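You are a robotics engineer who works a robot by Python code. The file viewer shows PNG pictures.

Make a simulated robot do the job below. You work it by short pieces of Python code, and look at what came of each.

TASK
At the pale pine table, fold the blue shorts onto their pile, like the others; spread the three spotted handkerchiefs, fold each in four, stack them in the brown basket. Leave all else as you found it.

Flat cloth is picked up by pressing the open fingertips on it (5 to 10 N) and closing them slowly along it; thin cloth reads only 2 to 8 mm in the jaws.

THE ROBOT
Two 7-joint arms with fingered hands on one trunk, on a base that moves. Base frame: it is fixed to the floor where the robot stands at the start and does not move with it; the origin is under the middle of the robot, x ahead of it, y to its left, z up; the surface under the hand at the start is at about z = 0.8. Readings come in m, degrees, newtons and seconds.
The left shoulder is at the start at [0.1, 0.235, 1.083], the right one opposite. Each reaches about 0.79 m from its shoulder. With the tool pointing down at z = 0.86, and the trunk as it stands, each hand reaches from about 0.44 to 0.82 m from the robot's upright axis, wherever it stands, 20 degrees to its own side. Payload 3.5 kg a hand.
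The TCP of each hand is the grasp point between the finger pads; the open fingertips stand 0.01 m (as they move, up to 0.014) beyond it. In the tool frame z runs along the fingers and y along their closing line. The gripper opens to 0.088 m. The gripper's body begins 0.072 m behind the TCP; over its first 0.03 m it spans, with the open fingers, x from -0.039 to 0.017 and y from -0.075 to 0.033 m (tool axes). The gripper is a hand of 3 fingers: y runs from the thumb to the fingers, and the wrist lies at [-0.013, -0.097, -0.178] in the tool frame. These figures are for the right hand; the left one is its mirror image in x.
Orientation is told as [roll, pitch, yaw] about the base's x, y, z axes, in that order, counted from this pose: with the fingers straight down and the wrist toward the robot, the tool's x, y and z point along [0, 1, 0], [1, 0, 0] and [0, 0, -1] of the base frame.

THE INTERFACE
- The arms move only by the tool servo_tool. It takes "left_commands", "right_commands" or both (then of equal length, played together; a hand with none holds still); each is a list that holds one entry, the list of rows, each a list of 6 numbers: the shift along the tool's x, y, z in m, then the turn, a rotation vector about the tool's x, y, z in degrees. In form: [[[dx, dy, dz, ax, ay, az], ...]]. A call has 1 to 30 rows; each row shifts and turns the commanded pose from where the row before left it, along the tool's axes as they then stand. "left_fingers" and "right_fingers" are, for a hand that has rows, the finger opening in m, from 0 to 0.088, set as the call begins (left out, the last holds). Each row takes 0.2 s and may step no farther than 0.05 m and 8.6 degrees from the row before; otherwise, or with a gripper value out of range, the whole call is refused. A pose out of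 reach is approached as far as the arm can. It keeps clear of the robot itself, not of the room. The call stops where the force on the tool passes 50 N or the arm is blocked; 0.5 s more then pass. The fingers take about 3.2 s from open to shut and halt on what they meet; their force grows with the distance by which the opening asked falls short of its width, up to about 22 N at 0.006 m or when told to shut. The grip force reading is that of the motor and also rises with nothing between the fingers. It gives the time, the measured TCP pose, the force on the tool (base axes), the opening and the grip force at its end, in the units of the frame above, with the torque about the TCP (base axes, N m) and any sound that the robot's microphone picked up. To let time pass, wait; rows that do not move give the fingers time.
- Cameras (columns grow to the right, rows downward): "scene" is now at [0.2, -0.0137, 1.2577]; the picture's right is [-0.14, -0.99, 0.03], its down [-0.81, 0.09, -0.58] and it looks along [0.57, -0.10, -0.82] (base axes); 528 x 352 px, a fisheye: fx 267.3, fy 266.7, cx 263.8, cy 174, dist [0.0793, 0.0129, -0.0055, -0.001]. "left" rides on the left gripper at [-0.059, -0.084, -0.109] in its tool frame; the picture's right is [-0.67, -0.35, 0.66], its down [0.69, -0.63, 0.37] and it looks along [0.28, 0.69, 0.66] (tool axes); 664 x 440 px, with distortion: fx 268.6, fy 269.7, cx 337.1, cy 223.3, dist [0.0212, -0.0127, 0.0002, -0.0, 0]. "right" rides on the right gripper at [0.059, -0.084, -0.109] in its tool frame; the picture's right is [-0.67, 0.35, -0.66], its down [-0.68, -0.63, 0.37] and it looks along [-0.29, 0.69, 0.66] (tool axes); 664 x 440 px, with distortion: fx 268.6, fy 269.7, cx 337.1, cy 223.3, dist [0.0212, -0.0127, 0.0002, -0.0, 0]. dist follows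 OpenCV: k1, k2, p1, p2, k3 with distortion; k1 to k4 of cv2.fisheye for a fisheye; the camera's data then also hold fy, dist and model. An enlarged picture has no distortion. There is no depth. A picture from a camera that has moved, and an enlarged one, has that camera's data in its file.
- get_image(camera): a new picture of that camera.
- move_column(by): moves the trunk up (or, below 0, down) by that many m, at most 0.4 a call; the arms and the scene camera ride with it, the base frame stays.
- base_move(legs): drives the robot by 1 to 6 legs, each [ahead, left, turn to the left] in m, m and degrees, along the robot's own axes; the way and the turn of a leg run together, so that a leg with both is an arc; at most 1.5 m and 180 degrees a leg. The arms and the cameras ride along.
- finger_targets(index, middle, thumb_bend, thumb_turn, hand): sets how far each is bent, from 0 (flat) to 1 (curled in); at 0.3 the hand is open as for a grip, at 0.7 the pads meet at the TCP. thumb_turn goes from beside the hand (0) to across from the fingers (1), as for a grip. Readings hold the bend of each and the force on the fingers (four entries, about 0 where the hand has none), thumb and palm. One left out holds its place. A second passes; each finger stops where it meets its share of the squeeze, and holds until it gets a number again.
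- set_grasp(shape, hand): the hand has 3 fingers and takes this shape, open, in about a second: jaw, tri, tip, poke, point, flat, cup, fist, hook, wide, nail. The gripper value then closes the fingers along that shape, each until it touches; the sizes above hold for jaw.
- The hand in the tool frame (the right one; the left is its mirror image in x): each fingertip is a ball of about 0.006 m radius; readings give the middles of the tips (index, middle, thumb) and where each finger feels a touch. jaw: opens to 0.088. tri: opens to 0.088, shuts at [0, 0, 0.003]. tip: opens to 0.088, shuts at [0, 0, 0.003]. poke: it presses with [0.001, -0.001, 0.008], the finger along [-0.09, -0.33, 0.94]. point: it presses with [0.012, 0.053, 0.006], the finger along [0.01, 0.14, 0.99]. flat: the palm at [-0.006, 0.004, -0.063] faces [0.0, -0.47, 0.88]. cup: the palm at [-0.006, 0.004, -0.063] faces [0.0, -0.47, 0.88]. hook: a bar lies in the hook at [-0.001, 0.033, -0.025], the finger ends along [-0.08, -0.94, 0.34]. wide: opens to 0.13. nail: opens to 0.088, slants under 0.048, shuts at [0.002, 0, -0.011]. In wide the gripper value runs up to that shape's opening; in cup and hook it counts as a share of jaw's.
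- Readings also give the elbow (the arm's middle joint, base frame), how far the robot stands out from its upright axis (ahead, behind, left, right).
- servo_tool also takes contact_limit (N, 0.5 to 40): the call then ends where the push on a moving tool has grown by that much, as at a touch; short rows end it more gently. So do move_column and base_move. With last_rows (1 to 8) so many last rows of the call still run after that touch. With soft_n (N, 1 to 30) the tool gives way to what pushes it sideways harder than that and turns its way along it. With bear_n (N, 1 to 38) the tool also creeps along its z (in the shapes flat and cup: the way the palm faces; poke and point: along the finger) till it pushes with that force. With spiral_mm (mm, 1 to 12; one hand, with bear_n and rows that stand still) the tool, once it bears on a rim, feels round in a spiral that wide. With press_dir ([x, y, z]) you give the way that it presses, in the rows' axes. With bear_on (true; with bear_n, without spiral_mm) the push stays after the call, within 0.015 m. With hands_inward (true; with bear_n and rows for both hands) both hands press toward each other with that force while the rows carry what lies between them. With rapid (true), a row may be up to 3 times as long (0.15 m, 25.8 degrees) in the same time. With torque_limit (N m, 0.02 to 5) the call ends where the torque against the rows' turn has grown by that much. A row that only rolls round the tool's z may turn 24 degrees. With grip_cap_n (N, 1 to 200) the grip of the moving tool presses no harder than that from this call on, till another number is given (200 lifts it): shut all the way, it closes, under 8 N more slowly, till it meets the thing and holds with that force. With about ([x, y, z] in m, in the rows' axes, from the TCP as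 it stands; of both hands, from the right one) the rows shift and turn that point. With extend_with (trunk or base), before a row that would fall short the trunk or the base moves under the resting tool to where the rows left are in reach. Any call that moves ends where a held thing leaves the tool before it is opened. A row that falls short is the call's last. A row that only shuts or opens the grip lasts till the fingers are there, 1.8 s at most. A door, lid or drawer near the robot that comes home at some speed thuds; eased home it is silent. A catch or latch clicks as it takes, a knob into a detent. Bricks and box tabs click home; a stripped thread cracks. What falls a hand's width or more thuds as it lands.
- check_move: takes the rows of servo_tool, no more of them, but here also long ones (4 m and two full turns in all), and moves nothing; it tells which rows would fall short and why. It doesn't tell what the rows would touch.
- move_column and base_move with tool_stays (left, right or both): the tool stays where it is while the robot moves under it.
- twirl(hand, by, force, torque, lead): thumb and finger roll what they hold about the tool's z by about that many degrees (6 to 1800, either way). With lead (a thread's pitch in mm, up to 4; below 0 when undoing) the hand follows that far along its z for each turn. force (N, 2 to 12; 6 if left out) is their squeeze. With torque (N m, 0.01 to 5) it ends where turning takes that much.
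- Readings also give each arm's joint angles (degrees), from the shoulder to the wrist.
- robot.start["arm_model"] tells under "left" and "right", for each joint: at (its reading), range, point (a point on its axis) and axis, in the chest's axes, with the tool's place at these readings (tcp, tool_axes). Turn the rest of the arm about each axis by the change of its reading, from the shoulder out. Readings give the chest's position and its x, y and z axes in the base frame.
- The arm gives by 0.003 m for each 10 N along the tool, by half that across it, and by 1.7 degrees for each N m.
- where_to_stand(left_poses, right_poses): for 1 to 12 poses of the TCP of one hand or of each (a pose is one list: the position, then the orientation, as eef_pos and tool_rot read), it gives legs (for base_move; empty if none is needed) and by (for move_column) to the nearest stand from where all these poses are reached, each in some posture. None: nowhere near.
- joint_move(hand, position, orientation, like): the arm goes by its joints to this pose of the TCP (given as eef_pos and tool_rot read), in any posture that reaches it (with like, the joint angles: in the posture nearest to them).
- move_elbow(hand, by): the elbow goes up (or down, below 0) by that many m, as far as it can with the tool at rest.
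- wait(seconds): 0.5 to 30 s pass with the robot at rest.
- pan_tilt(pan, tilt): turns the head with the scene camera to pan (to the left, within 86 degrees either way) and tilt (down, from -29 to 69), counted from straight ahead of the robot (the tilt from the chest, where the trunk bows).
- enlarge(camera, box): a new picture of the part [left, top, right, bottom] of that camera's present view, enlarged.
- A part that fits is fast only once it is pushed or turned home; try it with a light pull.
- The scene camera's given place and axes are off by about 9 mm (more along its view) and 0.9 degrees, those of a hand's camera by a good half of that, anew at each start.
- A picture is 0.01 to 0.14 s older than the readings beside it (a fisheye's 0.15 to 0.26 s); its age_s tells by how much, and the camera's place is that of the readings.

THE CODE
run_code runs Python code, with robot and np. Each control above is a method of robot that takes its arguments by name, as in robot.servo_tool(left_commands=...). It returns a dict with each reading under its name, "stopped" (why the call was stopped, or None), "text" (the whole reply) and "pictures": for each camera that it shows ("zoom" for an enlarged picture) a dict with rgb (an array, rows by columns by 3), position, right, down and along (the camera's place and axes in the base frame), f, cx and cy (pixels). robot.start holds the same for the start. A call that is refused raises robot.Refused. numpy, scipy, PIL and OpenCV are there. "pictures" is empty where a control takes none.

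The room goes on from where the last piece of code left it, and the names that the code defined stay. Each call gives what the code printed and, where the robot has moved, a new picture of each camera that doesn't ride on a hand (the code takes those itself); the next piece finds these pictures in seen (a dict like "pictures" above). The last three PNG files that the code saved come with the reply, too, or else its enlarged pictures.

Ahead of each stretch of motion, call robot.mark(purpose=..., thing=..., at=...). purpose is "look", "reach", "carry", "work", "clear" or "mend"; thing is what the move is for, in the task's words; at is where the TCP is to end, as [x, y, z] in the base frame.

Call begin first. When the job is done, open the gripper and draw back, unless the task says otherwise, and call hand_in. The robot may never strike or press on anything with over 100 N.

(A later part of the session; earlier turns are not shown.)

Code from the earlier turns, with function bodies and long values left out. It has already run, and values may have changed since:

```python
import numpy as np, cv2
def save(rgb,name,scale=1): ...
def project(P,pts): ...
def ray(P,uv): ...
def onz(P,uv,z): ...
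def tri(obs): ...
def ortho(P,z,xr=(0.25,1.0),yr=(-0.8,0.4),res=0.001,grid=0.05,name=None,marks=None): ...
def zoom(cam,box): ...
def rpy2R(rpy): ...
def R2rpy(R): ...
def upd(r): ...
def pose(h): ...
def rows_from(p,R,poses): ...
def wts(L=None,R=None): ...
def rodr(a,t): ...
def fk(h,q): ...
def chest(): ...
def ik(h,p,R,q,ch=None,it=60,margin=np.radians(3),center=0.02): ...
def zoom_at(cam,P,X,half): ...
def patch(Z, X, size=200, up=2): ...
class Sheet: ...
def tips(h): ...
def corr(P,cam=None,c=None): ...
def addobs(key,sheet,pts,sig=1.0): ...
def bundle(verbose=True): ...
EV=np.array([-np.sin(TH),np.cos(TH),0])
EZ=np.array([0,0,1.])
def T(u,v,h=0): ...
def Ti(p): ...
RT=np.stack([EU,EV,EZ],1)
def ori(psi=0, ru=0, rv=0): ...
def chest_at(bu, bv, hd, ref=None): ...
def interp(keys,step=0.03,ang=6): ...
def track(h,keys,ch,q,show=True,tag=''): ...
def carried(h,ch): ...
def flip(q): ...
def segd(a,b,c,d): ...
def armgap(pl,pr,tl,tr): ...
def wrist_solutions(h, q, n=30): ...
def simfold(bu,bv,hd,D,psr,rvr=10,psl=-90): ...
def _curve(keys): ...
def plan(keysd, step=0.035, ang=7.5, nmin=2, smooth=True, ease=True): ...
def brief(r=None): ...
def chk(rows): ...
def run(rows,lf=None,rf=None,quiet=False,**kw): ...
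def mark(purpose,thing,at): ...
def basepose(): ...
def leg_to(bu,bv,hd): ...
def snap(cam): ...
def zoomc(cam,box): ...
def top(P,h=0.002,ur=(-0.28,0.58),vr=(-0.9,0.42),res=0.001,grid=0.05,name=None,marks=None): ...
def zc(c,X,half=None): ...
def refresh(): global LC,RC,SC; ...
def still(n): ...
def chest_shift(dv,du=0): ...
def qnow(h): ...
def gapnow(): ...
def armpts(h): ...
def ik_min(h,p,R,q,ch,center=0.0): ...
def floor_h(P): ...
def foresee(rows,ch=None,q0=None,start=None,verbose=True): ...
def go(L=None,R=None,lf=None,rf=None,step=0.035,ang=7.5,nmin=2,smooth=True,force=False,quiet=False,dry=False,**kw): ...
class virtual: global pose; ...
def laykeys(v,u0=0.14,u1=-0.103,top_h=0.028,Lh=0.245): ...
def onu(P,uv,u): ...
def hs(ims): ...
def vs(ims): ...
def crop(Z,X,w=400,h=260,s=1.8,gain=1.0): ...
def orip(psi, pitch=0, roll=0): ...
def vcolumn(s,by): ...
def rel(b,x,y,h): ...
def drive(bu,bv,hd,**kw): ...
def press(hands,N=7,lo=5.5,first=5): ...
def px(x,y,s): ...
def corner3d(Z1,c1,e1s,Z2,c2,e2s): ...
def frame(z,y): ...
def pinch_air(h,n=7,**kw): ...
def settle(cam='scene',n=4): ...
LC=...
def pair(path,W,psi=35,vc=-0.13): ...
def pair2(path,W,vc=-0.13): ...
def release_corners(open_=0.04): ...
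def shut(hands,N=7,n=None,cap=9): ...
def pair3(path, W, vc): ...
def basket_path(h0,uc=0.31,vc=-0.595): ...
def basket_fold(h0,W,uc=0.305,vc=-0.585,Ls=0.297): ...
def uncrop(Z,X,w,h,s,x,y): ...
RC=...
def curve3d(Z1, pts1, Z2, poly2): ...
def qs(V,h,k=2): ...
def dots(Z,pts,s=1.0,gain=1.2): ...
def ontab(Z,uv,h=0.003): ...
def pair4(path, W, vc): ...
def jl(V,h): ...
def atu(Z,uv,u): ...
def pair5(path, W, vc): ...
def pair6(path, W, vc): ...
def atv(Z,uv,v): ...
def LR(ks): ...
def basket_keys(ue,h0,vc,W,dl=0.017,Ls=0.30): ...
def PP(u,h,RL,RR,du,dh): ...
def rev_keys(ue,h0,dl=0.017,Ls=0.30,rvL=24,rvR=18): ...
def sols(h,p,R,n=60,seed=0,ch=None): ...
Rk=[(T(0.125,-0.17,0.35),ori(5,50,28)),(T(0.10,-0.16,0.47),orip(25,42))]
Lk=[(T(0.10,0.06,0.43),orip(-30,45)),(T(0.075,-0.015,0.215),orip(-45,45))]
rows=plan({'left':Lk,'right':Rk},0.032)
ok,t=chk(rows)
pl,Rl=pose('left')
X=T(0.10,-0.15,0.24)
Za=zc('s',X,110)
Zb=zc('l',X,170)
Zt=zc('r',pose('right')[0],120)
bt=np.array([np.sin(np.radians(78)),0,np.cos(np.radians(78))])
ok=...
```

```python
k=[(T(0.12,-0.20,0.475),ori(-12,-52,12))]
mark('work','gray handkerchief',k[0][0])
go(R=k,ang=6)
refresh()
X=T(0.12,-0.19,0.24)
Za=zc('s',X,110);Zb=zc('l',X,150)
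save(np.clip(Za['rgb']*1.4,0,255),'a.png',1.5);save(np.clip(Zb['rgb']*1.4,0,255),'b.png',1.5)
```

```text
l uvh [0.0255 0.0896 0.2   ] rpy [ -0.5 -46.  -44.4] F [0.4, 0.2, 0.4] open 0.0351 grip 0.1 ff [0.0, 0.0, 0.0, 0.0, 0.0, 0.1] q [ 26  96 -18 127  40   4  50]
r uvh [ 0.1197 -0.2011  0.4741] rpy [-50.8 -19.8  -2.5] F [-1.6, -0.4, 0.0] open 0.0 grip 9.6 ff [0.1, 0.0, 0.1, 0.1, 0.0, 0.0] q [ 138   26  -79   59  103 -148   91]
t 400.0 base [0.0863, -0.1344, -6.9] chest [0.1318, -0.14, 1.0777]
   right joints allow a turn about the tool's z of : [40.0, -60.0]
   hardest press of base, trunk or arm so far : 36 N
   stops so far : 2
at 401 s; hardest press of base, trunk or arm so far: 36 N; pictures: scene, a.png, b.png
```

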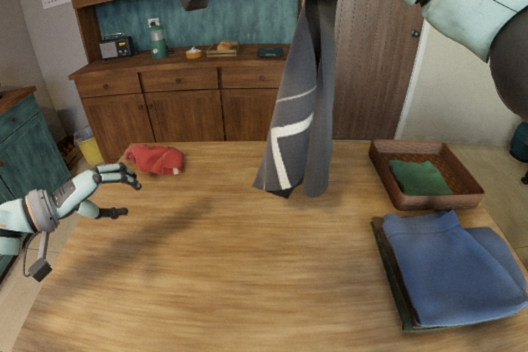

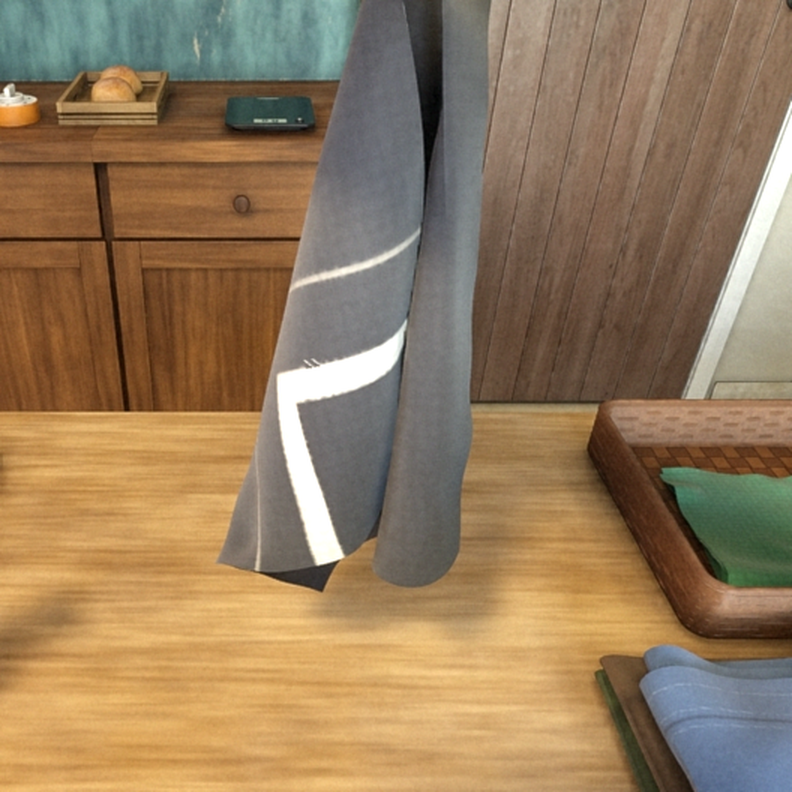

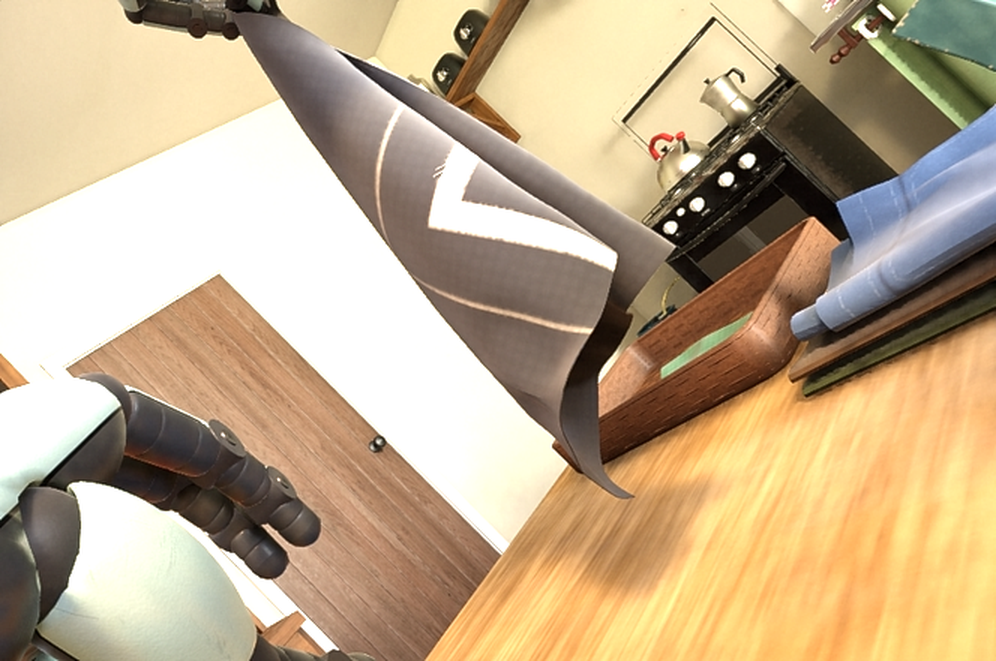

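```python
refresh()
X=T(0.11,-0.2,0.16)
Za=zc('s',X,60);Zb=zc('l',X,75)
save(np.clip(hs([Za['rgb'],Zb['rgb']])*1.6,0,255),'a.png',1.25);save(np.clip(hs([RC['rgb'],LC['rgb']])*1.4,0,255),'b.png',1.15)
```

```text
at 401 s; hardest press of base, trunk or arm so far: 36 N; pictures: a.png, b.png
```

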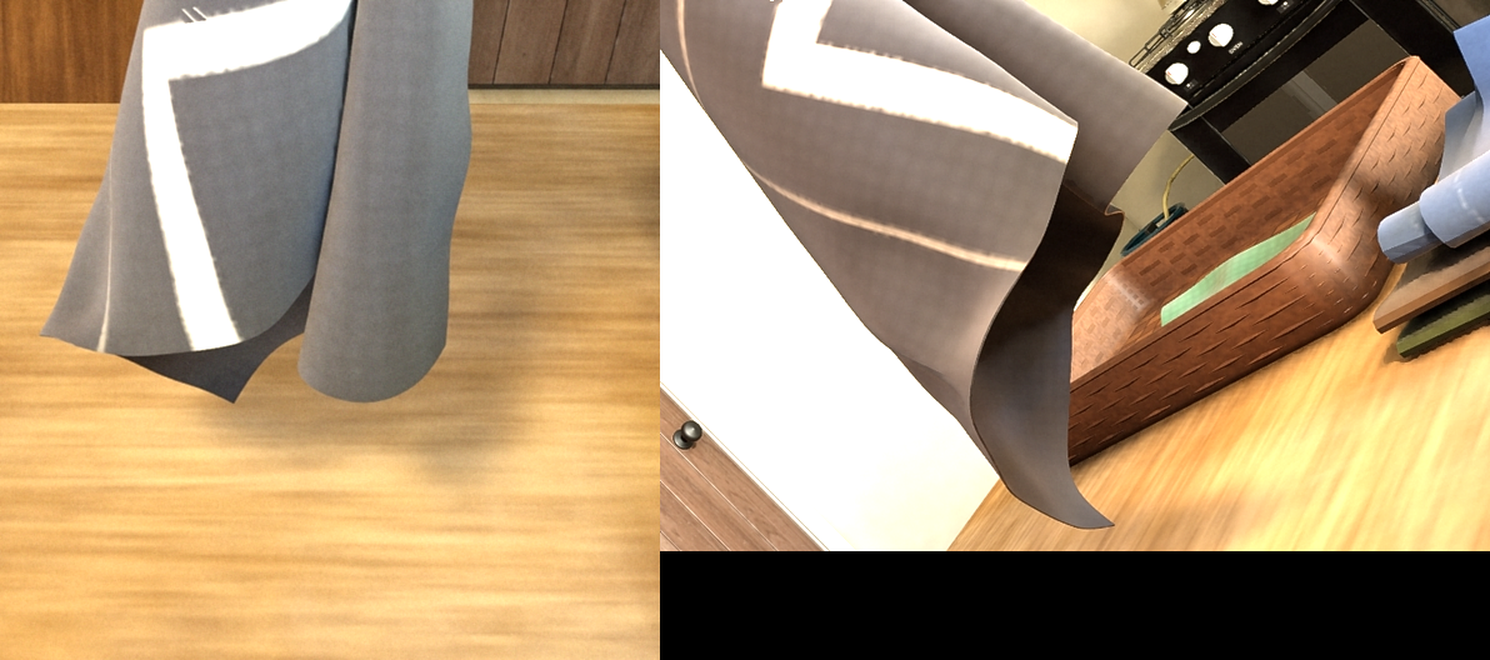

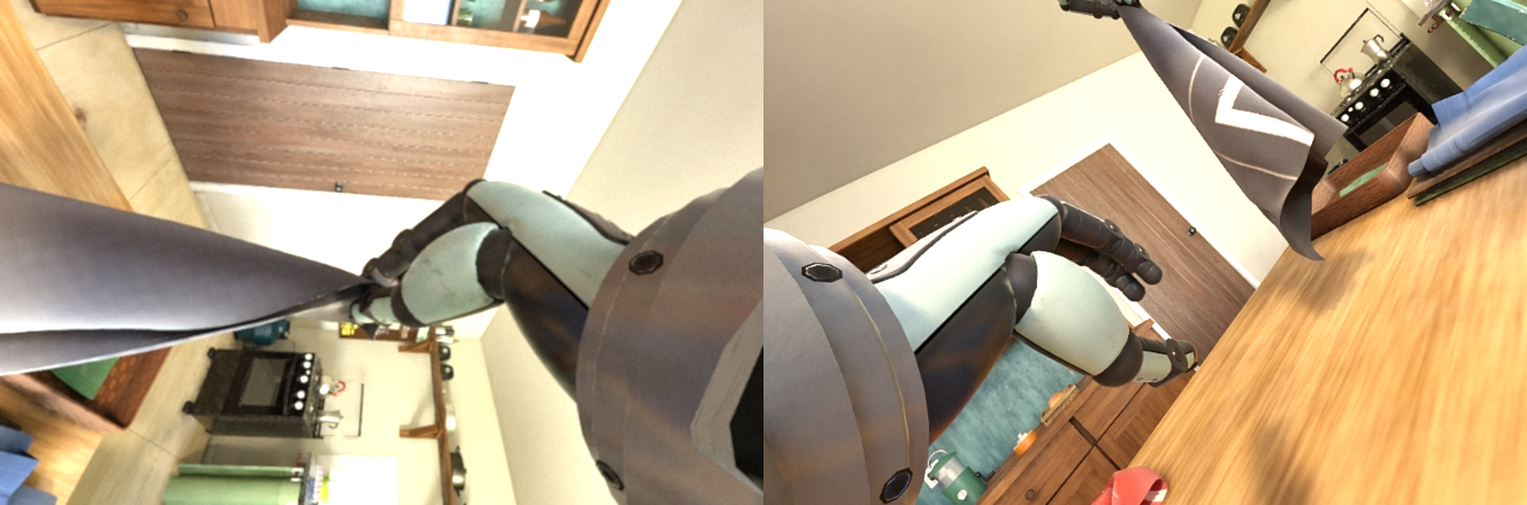

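```python
F,res=tri([(Za,px(235,403,1.25)),(Zb,px(1113-660,526,1.25))]);print(Ti(F),res)
R0=ori(-8,-48,14)
k=[(T(0.06,-0.18,0.445),R0),(T(0.085,-0.18,0.40),R0),(T(0.14,-0.18,0.36),R0),(T(0.19,-0.18,0.315),R0)]
V=virtual();V.go(R=k);print(jl(V,'right'))
mark('work','gray handkerchief',k[-1][0])
go(R=k,step=0.018)
refresh()
X=T(0.13,-0.17,0.1)
Za=zc('s',X,90);Zb=zc('l',X,120)
save(np.clip(hs([Za['rgb'],Zb['rgb']])*1.4,0,255),'a.png',1.25)
```

```text
[ 0.1604 -0.1789  0.0731] [array([-0.1, -0.3]), array([0.4, 0. ])]
foresee {'left': {'arm': 0.254, 'cam': 0.216, 'err': np.float64(0.0), 'q': [29, 96, -21, 126, 39, 4, 50], 'elb': [-0.33, 0.41, 0.3]}, 'right': {'arm': 0.339, 'cam': 0.317, 'err': np.float64(0.0), 'q': [121, 20, -81, 57, 82, -127, 88], 'elb': [-0.1, -0.3, 0.38]}} gap 0.164
{'len': 65, 'mx': 10, 'j4': 56, 'j6': (-152, -126), 'err': 0.0}
l uvh [0.0251 0.0893 0.1996] rpy [ -0.5 -46.  -44.4] F [-0.8, 1.7, -0.4] open 0.0351 grip 0.0 ff [0.0, 0.0, 0.0, 0.0, 0.0, 0.0] q [ 26  96 -18 127  40   3  50]
r uvh [ 0.1909 -0.1797  0.3152] rpy [-47.4 -18.3   0.2] F [-3.2, 1.4, 1.3] open 0.0 grip 8.8 ff [0.1, 0.0, 0.0, 0.0, 0.1, 0.0] q [ 125   21  -88   58   88 -124   89]
t 405.8 base [0.0863, -0.1344, -6.9] chest [0.1322, -0.1399, 1.0776]
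   right joints allow a turn about the tool's z of : [30.0, -70.0]
   hardest press of base, trunk or arm so far : 36 N
   stops so far : 2
at 407 s; hardest press of base, trunk or arm so far: 36 N; pictures: scene, a.png
```

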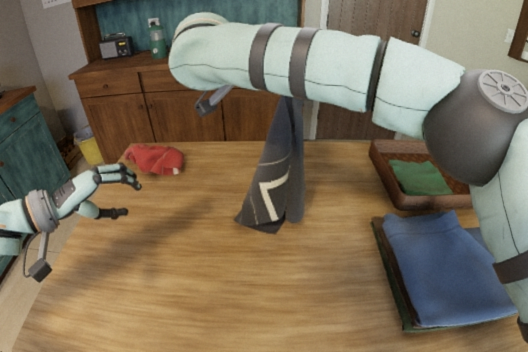

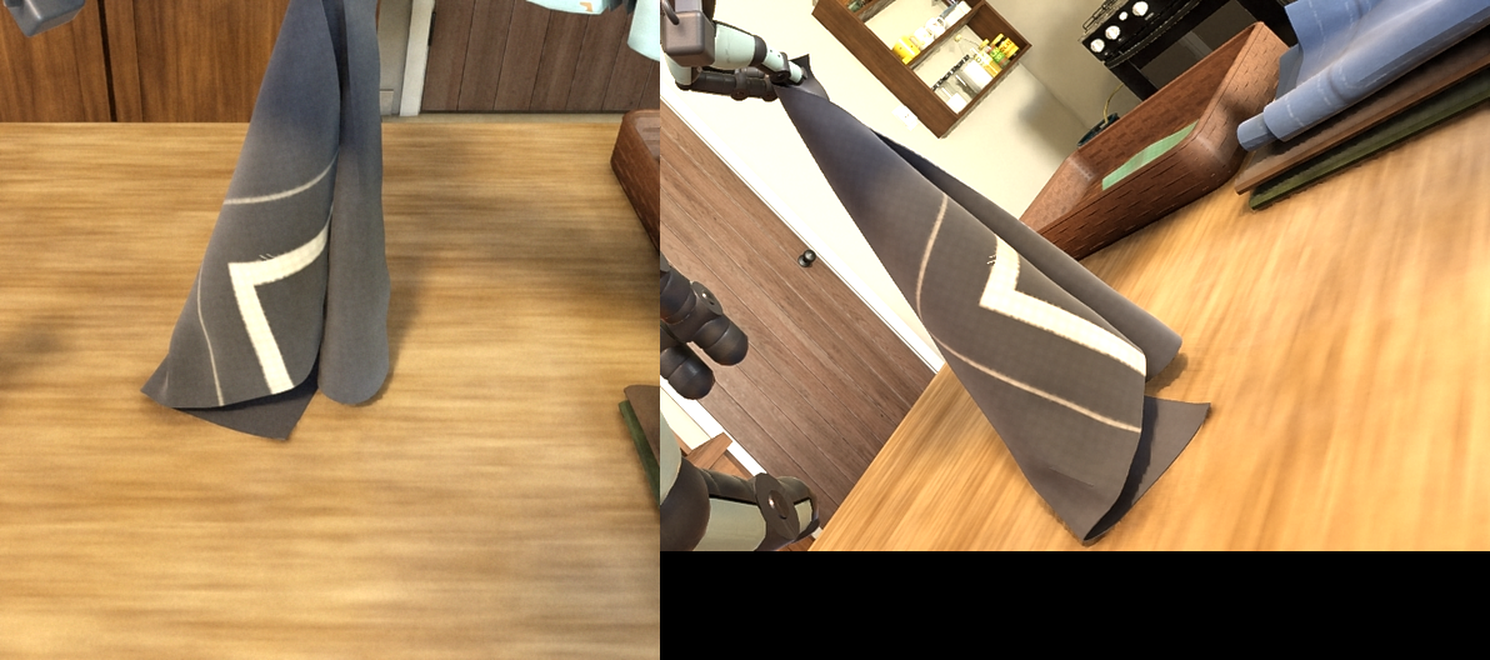

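```python
s=1.25
for o_ in curve3d(Zb,[px(x-660,y,s) for x,y in [(1090,540),(1120,495),(1140,432),(1144,400),(1146,375),(1147,352)]],Za,[px(x,y,s) for x,y in [(141,391),(170,407),(222,406),(265,398),(292,389),(310,370),(320,350)]]): print(o_)
for nm,a,b in[('thin',(222,405),(1140,432)),('stripe L',(267,397),(1145,375)),('stripe R',(293,389),(1146,353)),('F',(287,440),(1210,403)),('stripe corner',(229,264),(981,305)),('stripe corner in',(258,287),(1016,289))]:
    X_,res=tri([(Za,px(*a,s)),(Zb,px(b[0]-660,b[1],s))]);print(nm,Ti(X_),res)
Zc=zc('s',T(0.11,-0.18,0.04),36);Zd=zc('l',T(0.11,-0.18,0.04),44);Ze=zc('r',T(0.13,-0.18,0.06),70)
save(np.clip(hs([Zc['rgb'],Zd['rgb']])*1.7,0,255),'a.png',1.25);save(np.clip(hs([RC['rgb'],Ze['rgb']])*1.5,0,255),'b.png',1.15)
```

```text
(array([ 0.1525, -0.0584,  0.0058]), 0.2)
(array([ 0.1311, -0.0759,  0.018 ]), 0.1)
(array([ 0.122 , -0.1079,  0.0295]), 0.1)
(array([ 0.1457, -0.1538,  0.0171]), 0.1)
(array([ 0.1023, -0.1183,  0.0546]), 0.0)
(array([ 0.1189, -0.1519,  0.0477]), 0.1)
thin [ 0.125  -0.1111  0.0271] [array([-0. , -0.1]), array([0.1, 0. ])]
stripe L [ 0.1203 -0.14    0.0412] [array([-0.2, -0.7]), array([1. , 0.1])]
stripe R [ 0.1235 -0.1566  0.0445] [array([-0. , -0.1]), array([0.2, 0. ])]
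F [ 0.1146 -0.1535  0.0053] [array([-0.1, -0.5]), array([0.8, 0.1])]
stripe corner [ 0.1472 -0.1168  0.1283] [array([0.1, 0.4]), array([-0.4, -0. ])]
stripe corner in [ 0.1359 -0.1339  0.1208] [array([-0.1, -0.4]), array([0.5, 0. ])]
at 407 s; hardest press of base, trunk or arm so far: 36 N; pictures: a.png, b.png
```

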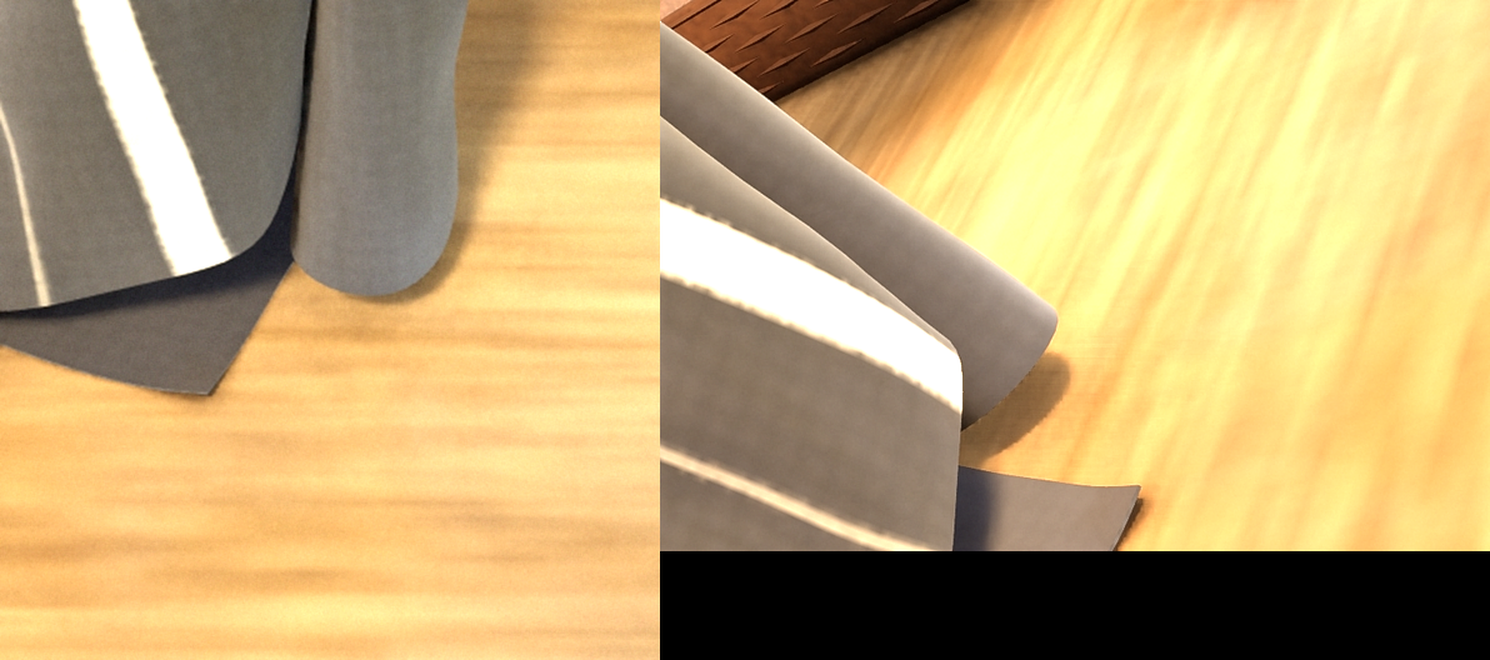

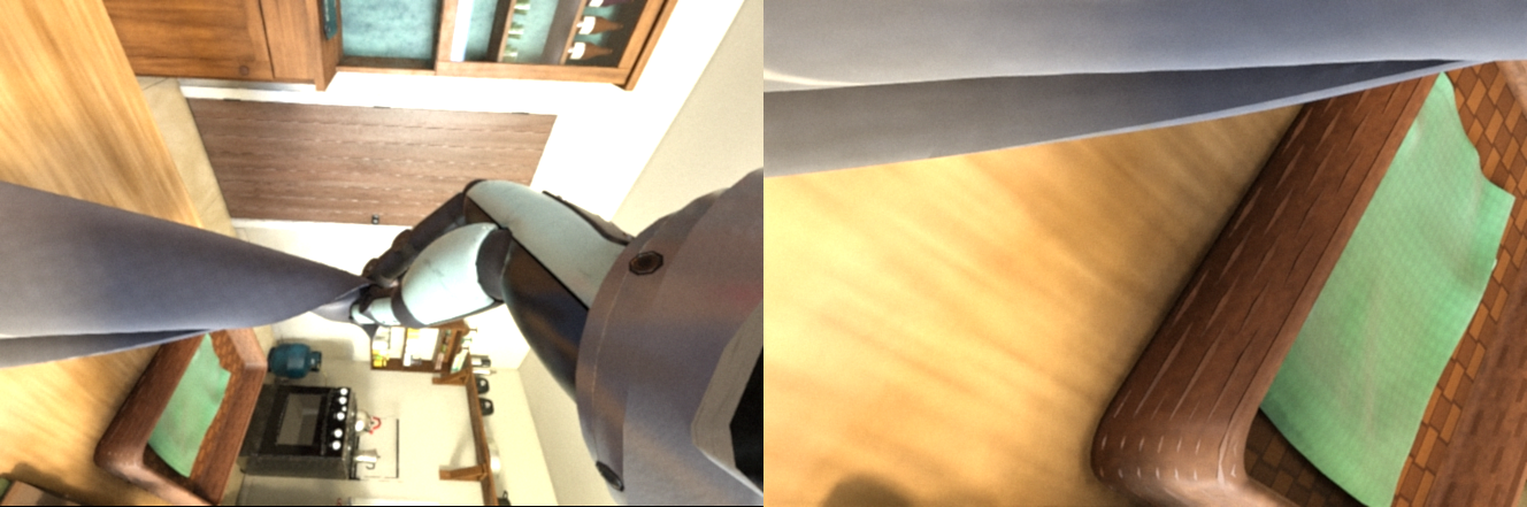

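```python
R1=ori(-10,-46,14);R2=ori(-15,-42,10);R3=ori(-18,-40,8)
k=[(T(0.15,-0.17,0.41),R0),(T(0.04,-0.14,0.435),R0),(T(-0.045,-0.115,0.415),R0),(T(-0.02,-0.125,0.365),R0),(T(0.035,-0.15,0.315),R1),(T(0.14,-0.205,0.265),R1),(T(0.215,-0.255,0.175),R2),(T(0.24,-0.275,0.095),R3)]
V=virtual();V.go(R=k);print(jl(V,'right'));qs(V,'right',3)
print(chk({'right':plan({'right':k},0.035)['right']}))
```

```text
foresee {'left': {'arm': 0.253, 'cam': 0.215, 'err': np.float64(0.0), 'q': [28, 96, -21, 126, 39, 3, 50], 'elb': [-0.33, 0.41, 0.3]}, 'right': {'arm': 0.206, 'cam': 0.117, 'err': np.float64(0.0), 'q': [104, 23, -98, 53, 73, -102, 101], 'elb': [-0.08, -0.34, 0.29]}} gap 0.120
{'len': 144, 'mx': 9, 'j4': 53, 'j6': (-148, -101), 'err': 0.0}
r [[125, 20, -87, 56, 87, -123, 88], [132, 21, -84, 54, 92, -128, 84], [138, 24, -85, 64, 109, -142, 98], [152, 25, -94, 77, 134, -148, 115], [163, 22, -100, 87, 148, -145, 125], [153, 23, -102, 92, 137, -141, 130], [141, 26, -101, 91, 123, -139, 128], [128, 30, -96, 84, 105, -134, 117], [119, 30, -95, 75, 89, -124, 107], [111, 28, -96, 64, 79, -112, 102], [105, 23, -98, 54, 73, -103, 101]]
(True, 'every row is in reach')
at 407 s; hardest press of base, trunk or arm so far: 36 N; pictures: scene
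```

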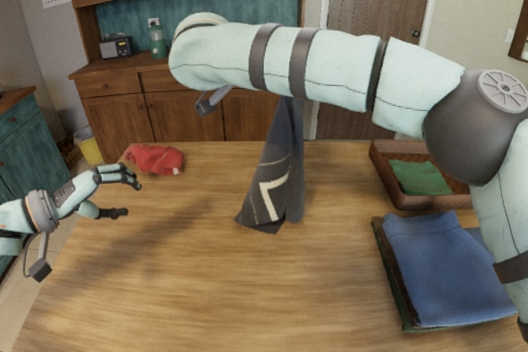

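```python
Ra=ori(-12,-40,18);Rb=ori(-20,-34,16);Rc=ori(-22,-30,14)
k=[(T(0.15,-0.165,0.405),R0),(T(0.04,-0.115,0.43),Ra),(T(-0.05,-0.075,0.412),Ra),(T(-0.03,-0.085,0.365),Ra),(T(0.015,-0.11,0.315),Ra),(T(0.115,-0.165,0.268),Rb),(T(0.195,-0.21,0.175),Rb),(T(0.225,-0.228,0.09),Rc),(T(0.228,-0.23,0.045),Rc)]
V=virtual();V.go(R=k);print(jl(V,'right'));qs(V,'right',3)
rows=plan({'right':k},0.04);print(len(rows['right']),chk(rows))
```

```text
foresee {'left': {'arm': 0.253, 'cam': 0.215, 'err': np.float64(0.0), 'q': [28, 96, -21, 126, 39, 3, 50], 'elb': [-0.33, 0.41, 0.3]}, 'right': {'arm': 0.16, 'cam': 0.081, 'err': np.float64(0.0), 'q': [103, 19, -103, 55, 71, -98, 119], 'elb': [-0.08, -0.32, 0.27]}} gap 0.093
{'len': 143, 'mx': 8, 'j4': 54, 'j6': (-145, -97), 'err': 0.0}
r [[125, 20, -87, 56, 87, -123, 88], [132, 21, -84, 54, 93, -129, 85], [138, 23, -84, 64, 108, -141, 102], [151, 23, -92, 75, 130, -145, 123], [163, 18, -98, 81, 146, -144, 132], [156, 19, -99, 89, 139, -140, 138], [145, 22, -101, 91, 126, -137, 139], [134, 26, -99, 85, 112, -133, 135], [124, 27, -98, 79, 97, -125, 127], [115, 26, -99, 71, 83, -114, 121], [107, 22, -101, 61, 75, -102, 119], [103, 19, -103, 55, 71, -98, 119]]
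30 (False, "right hand would fall short: row 12 (row 12: the arm would meet the robot's body; short by 0.006 m and 0.0 degrees; another posture of the arm reaches the last pose; with extend_with the robot looks for a place from which the rows are in reach)")
at 407 s; hardest press of base, trunk or arm so far: 36 N; pictures: scene
```

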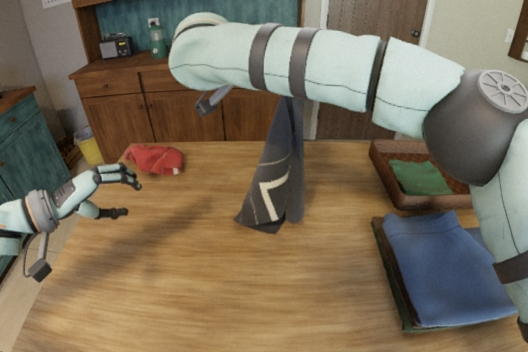

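```python
Ra=ori(-10,-34,14)
k=[(T(0.15,-0.17,0.40),R0),(T(0.06,-0.135,0.42),Ra),(T(-0.012,-0.105,0.40),Ra),(T(-0.005,-0.107,0.36),Ra),(T(0.025,-0.12,0.315),Ra),(T(0.12,-0.168,0.268),Rb),(T(0.198,-0.212,0.175),Rb),(T(0.228,-0.23,0.09),Rc),(T(0.232,-0.232,0.045),Rc)]
rows=plan({'right':k},0.04);print(len(rows['right']),chk(rows))
mark('work','gray handkerchief',k[-1][0])
go(R=k,step=0.034)
refresh()
X=T(0.05,-0.13,0.02)
Za=zc('s',X,110);Zb=zc('l',X,150)
save(np.clip(hs([Za['rgb'],Zb['rgb']])*1.4,0,255),'a.png',1.25)
```

```text
26 (True, 'every row is in reach')
l uvh [0.0252 0.0892 0.1996] rpy [ -0.5 -46.  -44.4] F [0.9, 2.9, -0.4] open 0.0351 grip 0.1 ff [0.1, 0.0, 0.0, 0.0, 0.0, 0.0] q [ 26  96 -18 127  40   3  50]
r uvh [ 0.2331 -0.2307  0.0453] rpy [-23.9 -23.7 -17. ] F [-1.9, 0.7, 2.5] open 0.0 grip 8.7 ff [0.0, 0.0, 0.0, 0.0, 0.1, 0.0] q [ 103   19 -102   55   71  -98  119]
t 414.3 base [0.0863, -0.1344, -6.9] chest [0.1325, -0.1402, 1.0772]
   right joints allow a turn about the tool's z of : [20.0, -100.0]
   hardest press of base, trunk or arm so far : 36 N
   stops so far : 2
at 414 s; hardest press of base, trunk or arm so far: 36 N; pictures: scene, a.png
```

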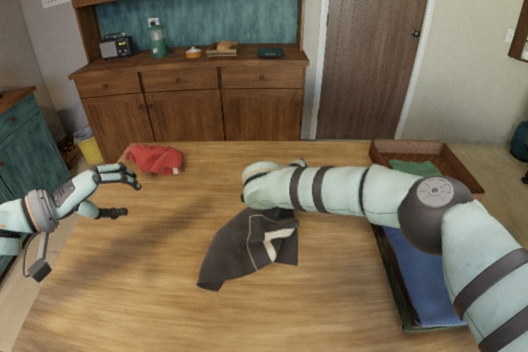

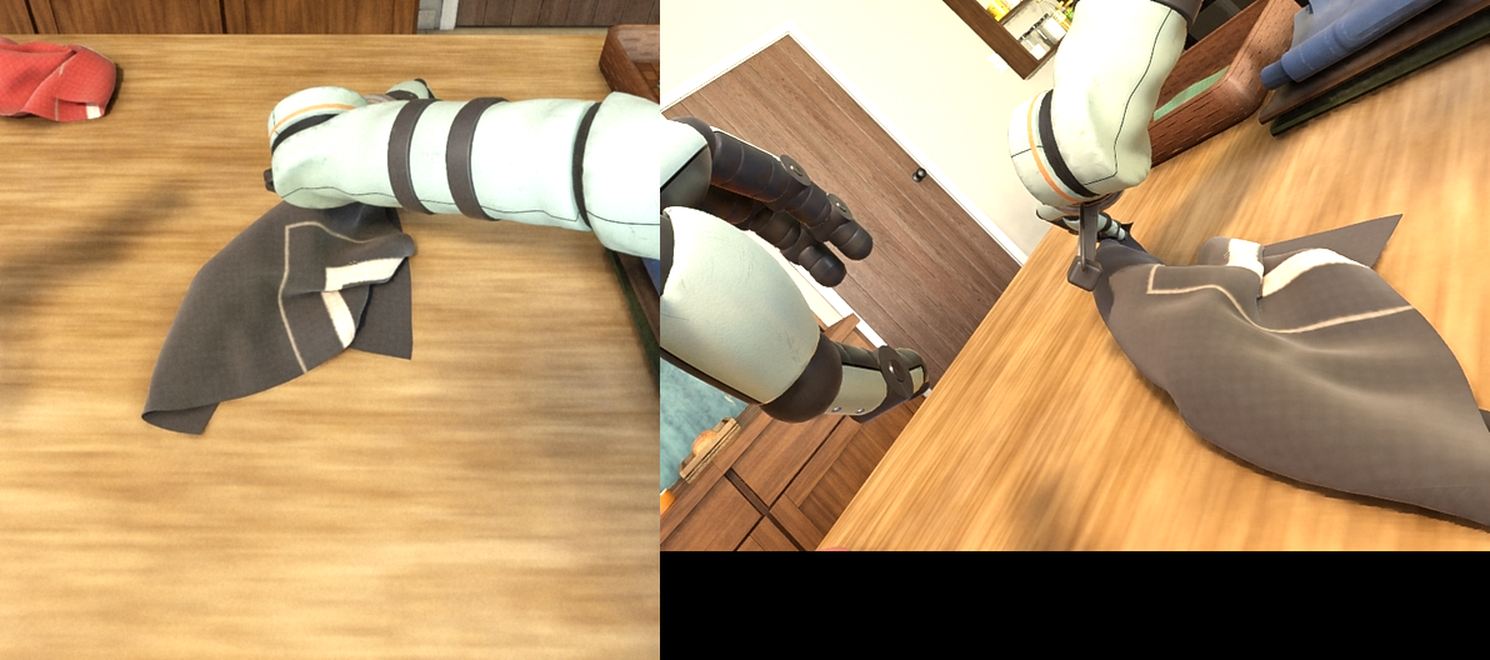

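```python
X=T(0.08,-0.19,0.02)
Za=zc('s',X,44);Zb=zc('l',X,50)
save(np.clip(hs([Za['rgb'],Zb['rgb']])*1.7,0,255),'a.png',1.25)
save(np.clip(RC['rgb']*1.5,0,255),'b.png',1.5)
top(SC,0.003,(-0.2,0.32),(-0.42,0.14),0.0006,0.04,'t.png');print(Ti(RC['position']))
```

```text
[ 0.1497 -0.1056  0.0843]
at 414 s; hardest press of base, trunk or arm so far: 36 N; pictures: a.png, b.png, t.png
```

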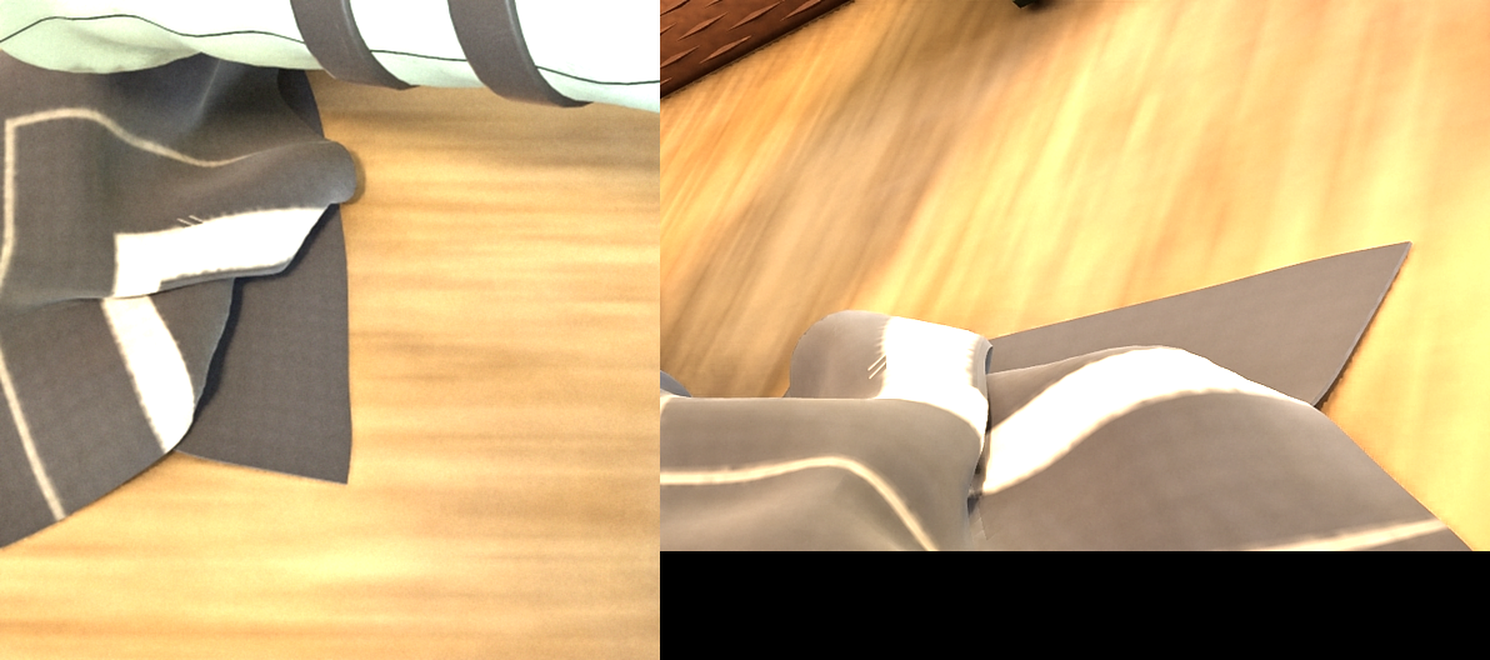

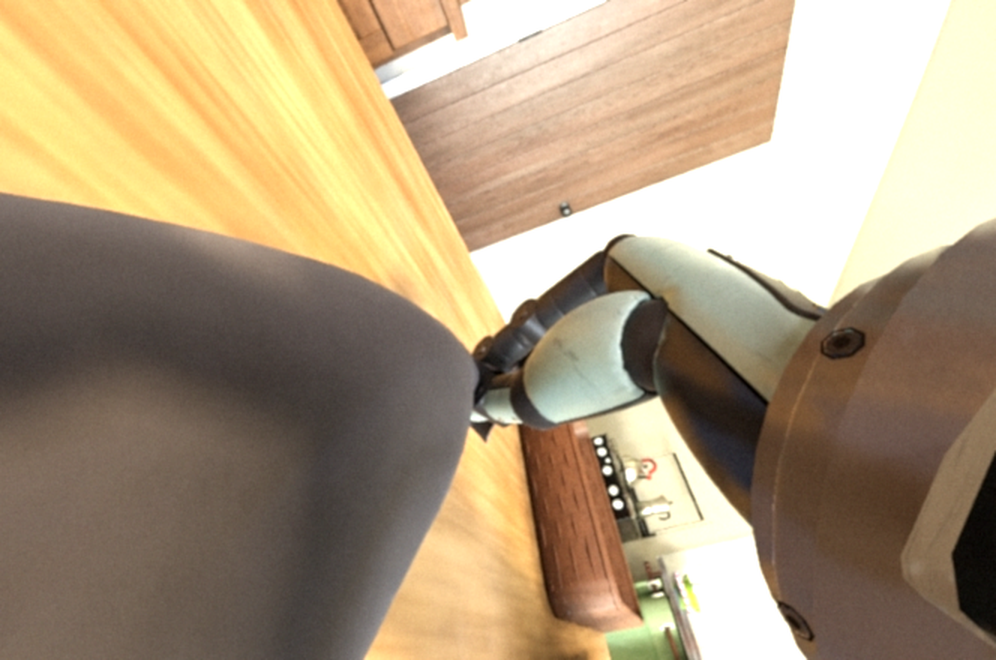

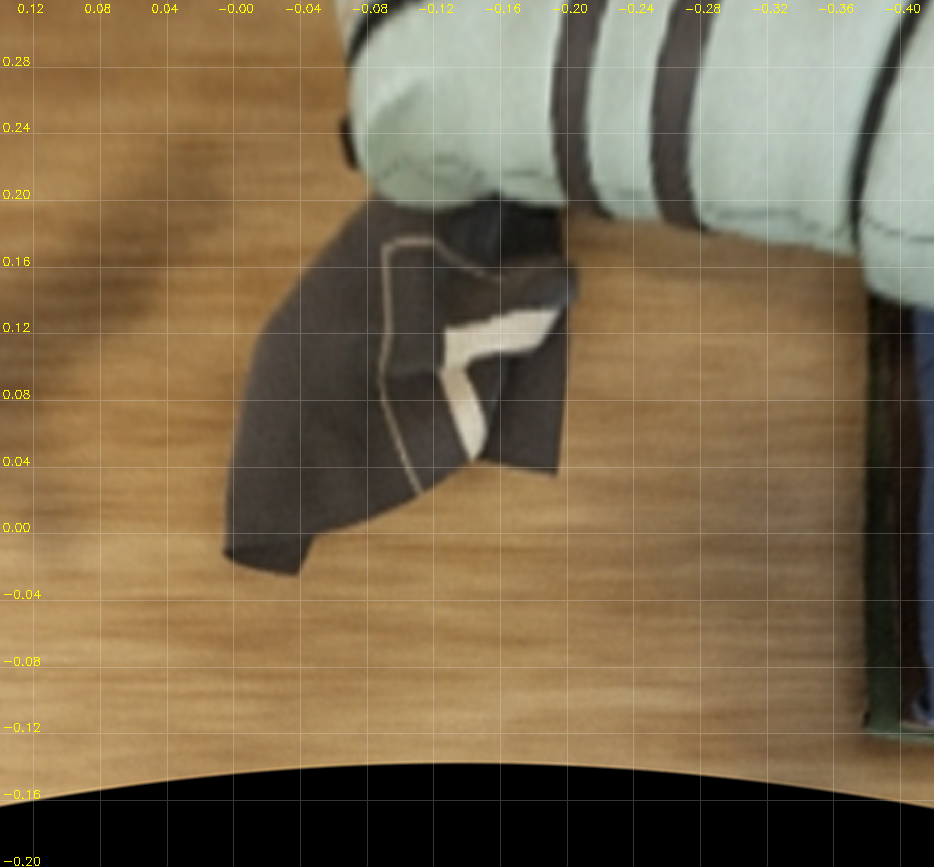

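```python
pr,Rr=pose('right')
Wp=(T(0.085,-0.245,0.075),orip(68,28))
k=[(pr+0.045*EZ-0.015*EV,ori(-10,-20,14)),(T(0.17,-0.27,0.105),orip(30,18)),Wp]
V=virtual();V.go(R=k);print(jl(V,'right'));qs(V,'right',2)
mark('mend','gray handkerchief',Wp[0])
go(R=[(pr+0.006*EZ,Rr)],rf=0.028,nmin=6,quiet=True)
go(R=k,step=0.03)
refresh()
X=T(0.09,-0.17,0.02)
Za=zc('s',X,60);Zb=zc('r',X,110);Zc=zc('l',X,60)
save(np.clip(hs([Za['rgb'],Zc['rgb']])*1.7,0,255),'a.png',1.25);save(np.clip(Zb['rgb']*1.7,0,255),'b.png',1.8)
```

```text
foresee {'left': {'arm': 0.253, 'cam': 0.215, 'err': np.float64(0.0), 'q': [28, 96, -21, 126, 39, 3, 50], 'elb': [-0.33, 0.41, 0.3]}, 'right': {'arm': 0.127, 'cam': 0.072, 'err': np.float64(0.0), 'q': [114, 64, -128, 98, 43, 32, 36], 'elb': [-0.14, -0.53, 0.37]}} gap 0.169
{'len': 131, 'mx': 14, 'j4': 56, 'j6': (-95, 31), 'err': 0.0}
r [[103, 20, -102, 56, 70, -96, 117], [107, 33, -99, 70, 70, -86, 107], [106, 45, -97, 82, 63, -70, 97], [104, 56, -96, 92, 57, -52, 86], [103, 64, -97, 97, 57, -32, 69], [107, 68, -107, 99, 63, -8, 47], [116, 66, -125, 99, 54, 17, 40], [114, 64, -128, 98, 44, 30, 36]]
l uvh [0.025  0.0888 0.1997] rpy [ -0.5 -46.  -44.4] F [0.2, 2.8, -0.3] open 0.0351 grip 0.2 ff [0.0, 0.0, 0.1, 0.0, 0.0, 0.1] q [ 26  96 -18 127  40   4  50]
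r uvh [ 0.0842 -0.2454  0.0749] rpy [  0.4 -27.9  67.9] F [0.0, -0.7, 0.9] open 0.0293 grip 0.0 ff [0.0, 0.0, 0.1, 0.0, 0.0, 0.0] q [ 115   64 -129   99   44   32   34]
t 420.2 base [0.0863, -0.1344, -6.9] chest [0.1316, -0.141, 1.078]
   right joints allow a turn about the tool's z of : [10.0, -270.0]
   hardest press of base, trunk or arm so far : 36 N
   stops so far : 2
at 420 s; hardest press of base, trunk or arm so far: 36 N; pictures: scene, a.png, b.png
```

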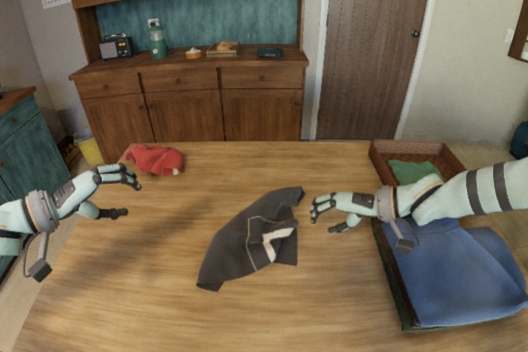

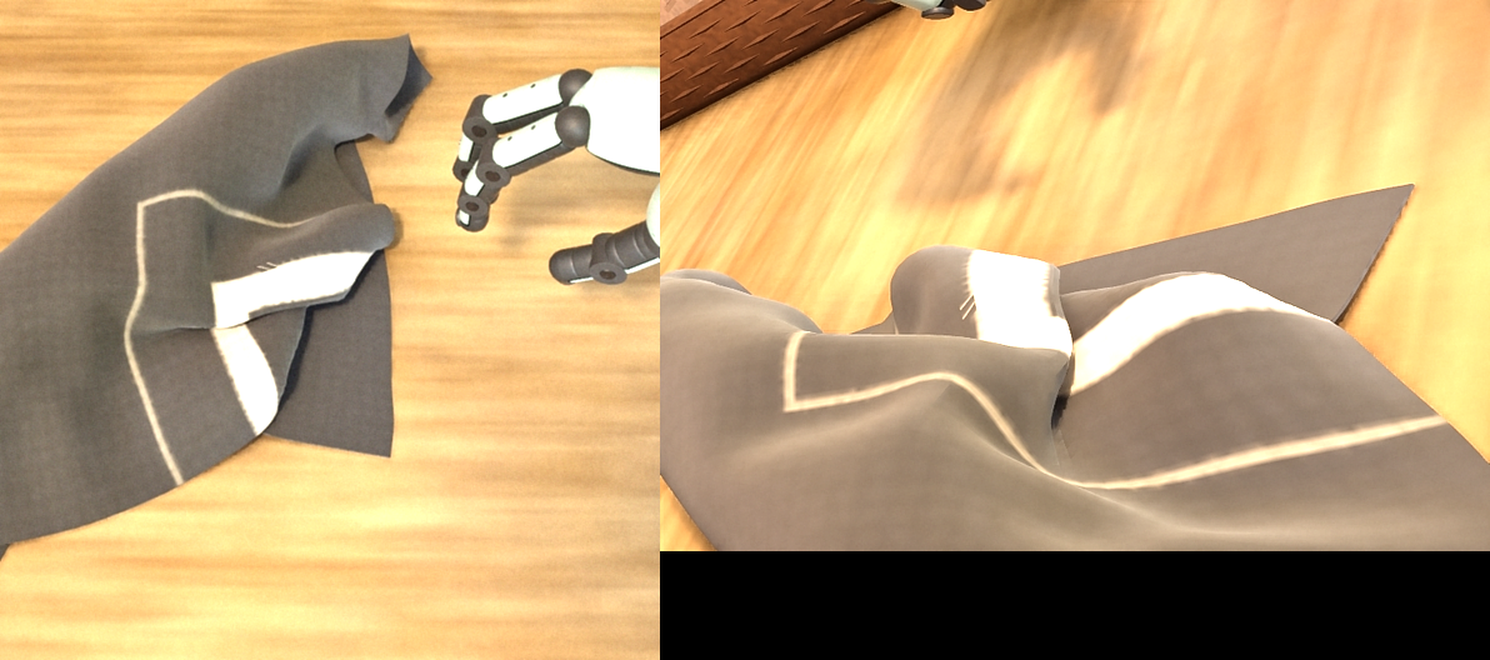

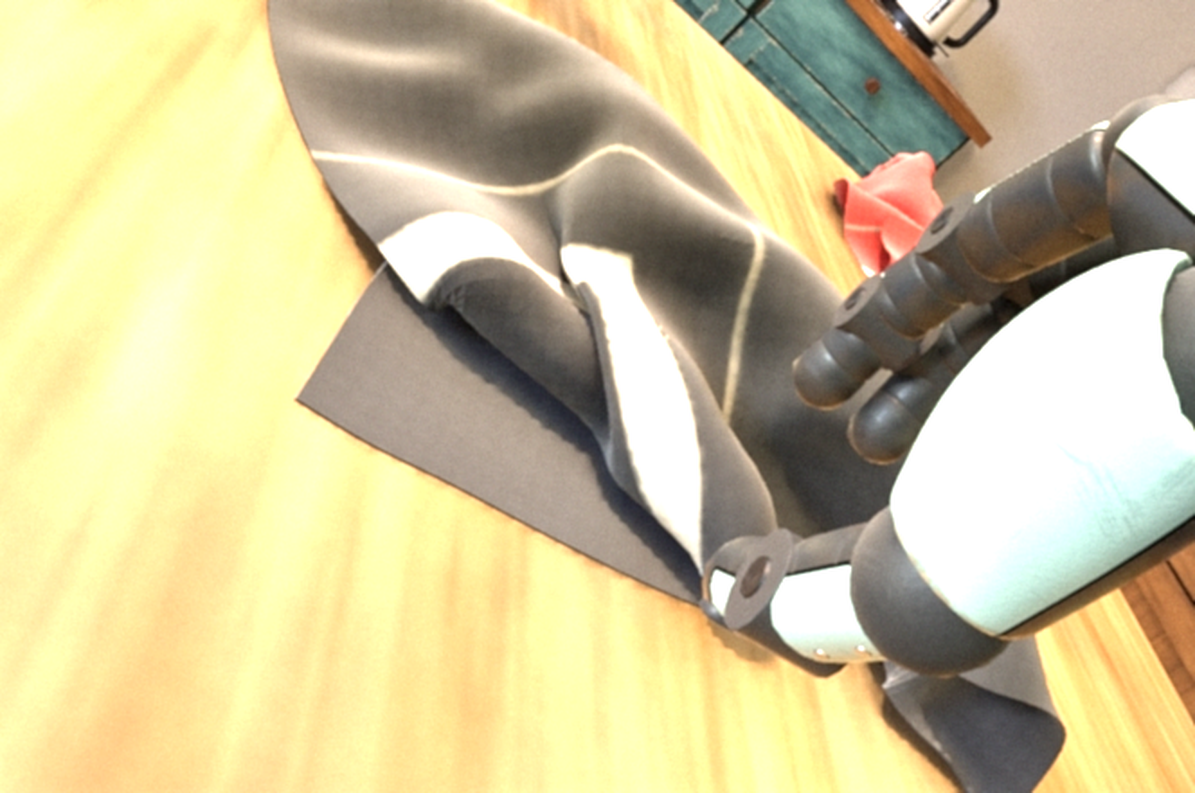

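```python
import inspect
refresh()
print(brief() if callable(brief) else '')
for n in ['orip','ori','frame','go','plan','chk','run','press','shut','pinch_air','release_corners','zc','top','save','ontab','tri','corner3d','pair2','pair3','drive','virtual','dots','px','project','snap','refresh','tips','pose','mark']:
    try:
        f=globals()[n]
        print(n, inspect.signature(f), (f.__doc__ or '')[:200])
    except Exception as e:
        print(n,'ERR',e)
```

```text
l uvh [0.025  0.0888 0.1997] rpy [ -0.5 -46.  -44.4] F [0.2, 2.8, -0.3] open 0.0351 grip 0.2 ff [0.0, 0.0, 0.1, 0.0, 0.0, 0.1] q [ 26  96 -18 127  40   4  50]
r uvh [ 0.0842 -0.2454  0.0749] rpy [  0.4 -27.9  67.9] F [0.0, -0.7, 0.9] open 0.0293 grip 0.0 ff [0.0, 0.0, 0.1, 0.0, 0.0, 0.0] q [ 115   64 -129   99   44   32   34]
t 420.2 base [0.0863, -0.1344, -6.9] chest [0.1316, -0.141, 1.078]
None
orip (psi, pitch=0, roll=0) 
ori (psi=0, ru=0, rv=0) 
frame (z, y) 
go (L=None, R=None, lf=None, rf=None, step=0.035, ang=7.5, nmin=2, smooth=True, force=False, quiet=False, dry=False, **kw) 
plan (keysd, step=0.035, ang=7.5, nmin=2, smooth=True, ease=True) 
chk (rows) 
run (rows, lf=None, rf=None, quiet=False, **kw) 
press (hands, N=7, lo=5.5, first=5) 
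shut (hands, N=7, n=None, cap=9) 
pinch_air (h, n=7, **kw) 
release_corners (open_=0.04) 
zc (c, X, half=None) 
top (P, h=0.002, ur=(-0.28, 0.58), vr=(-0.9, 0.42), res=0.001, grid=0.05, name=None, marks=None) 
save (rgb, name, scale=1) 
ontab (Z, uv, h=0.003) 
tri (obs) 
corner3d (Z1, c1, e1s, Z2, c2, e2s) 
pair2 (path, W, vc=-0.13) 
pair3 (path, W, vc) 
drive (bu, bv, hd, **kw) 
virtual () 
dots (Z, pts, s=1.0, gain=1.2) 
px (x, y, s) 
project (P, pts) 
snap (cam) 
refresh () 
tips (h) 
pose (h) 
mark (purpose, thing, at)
at 420 s; hardest press of base, trunk or arm so far: 36 N; pictures: none, as the robot has not moved
```

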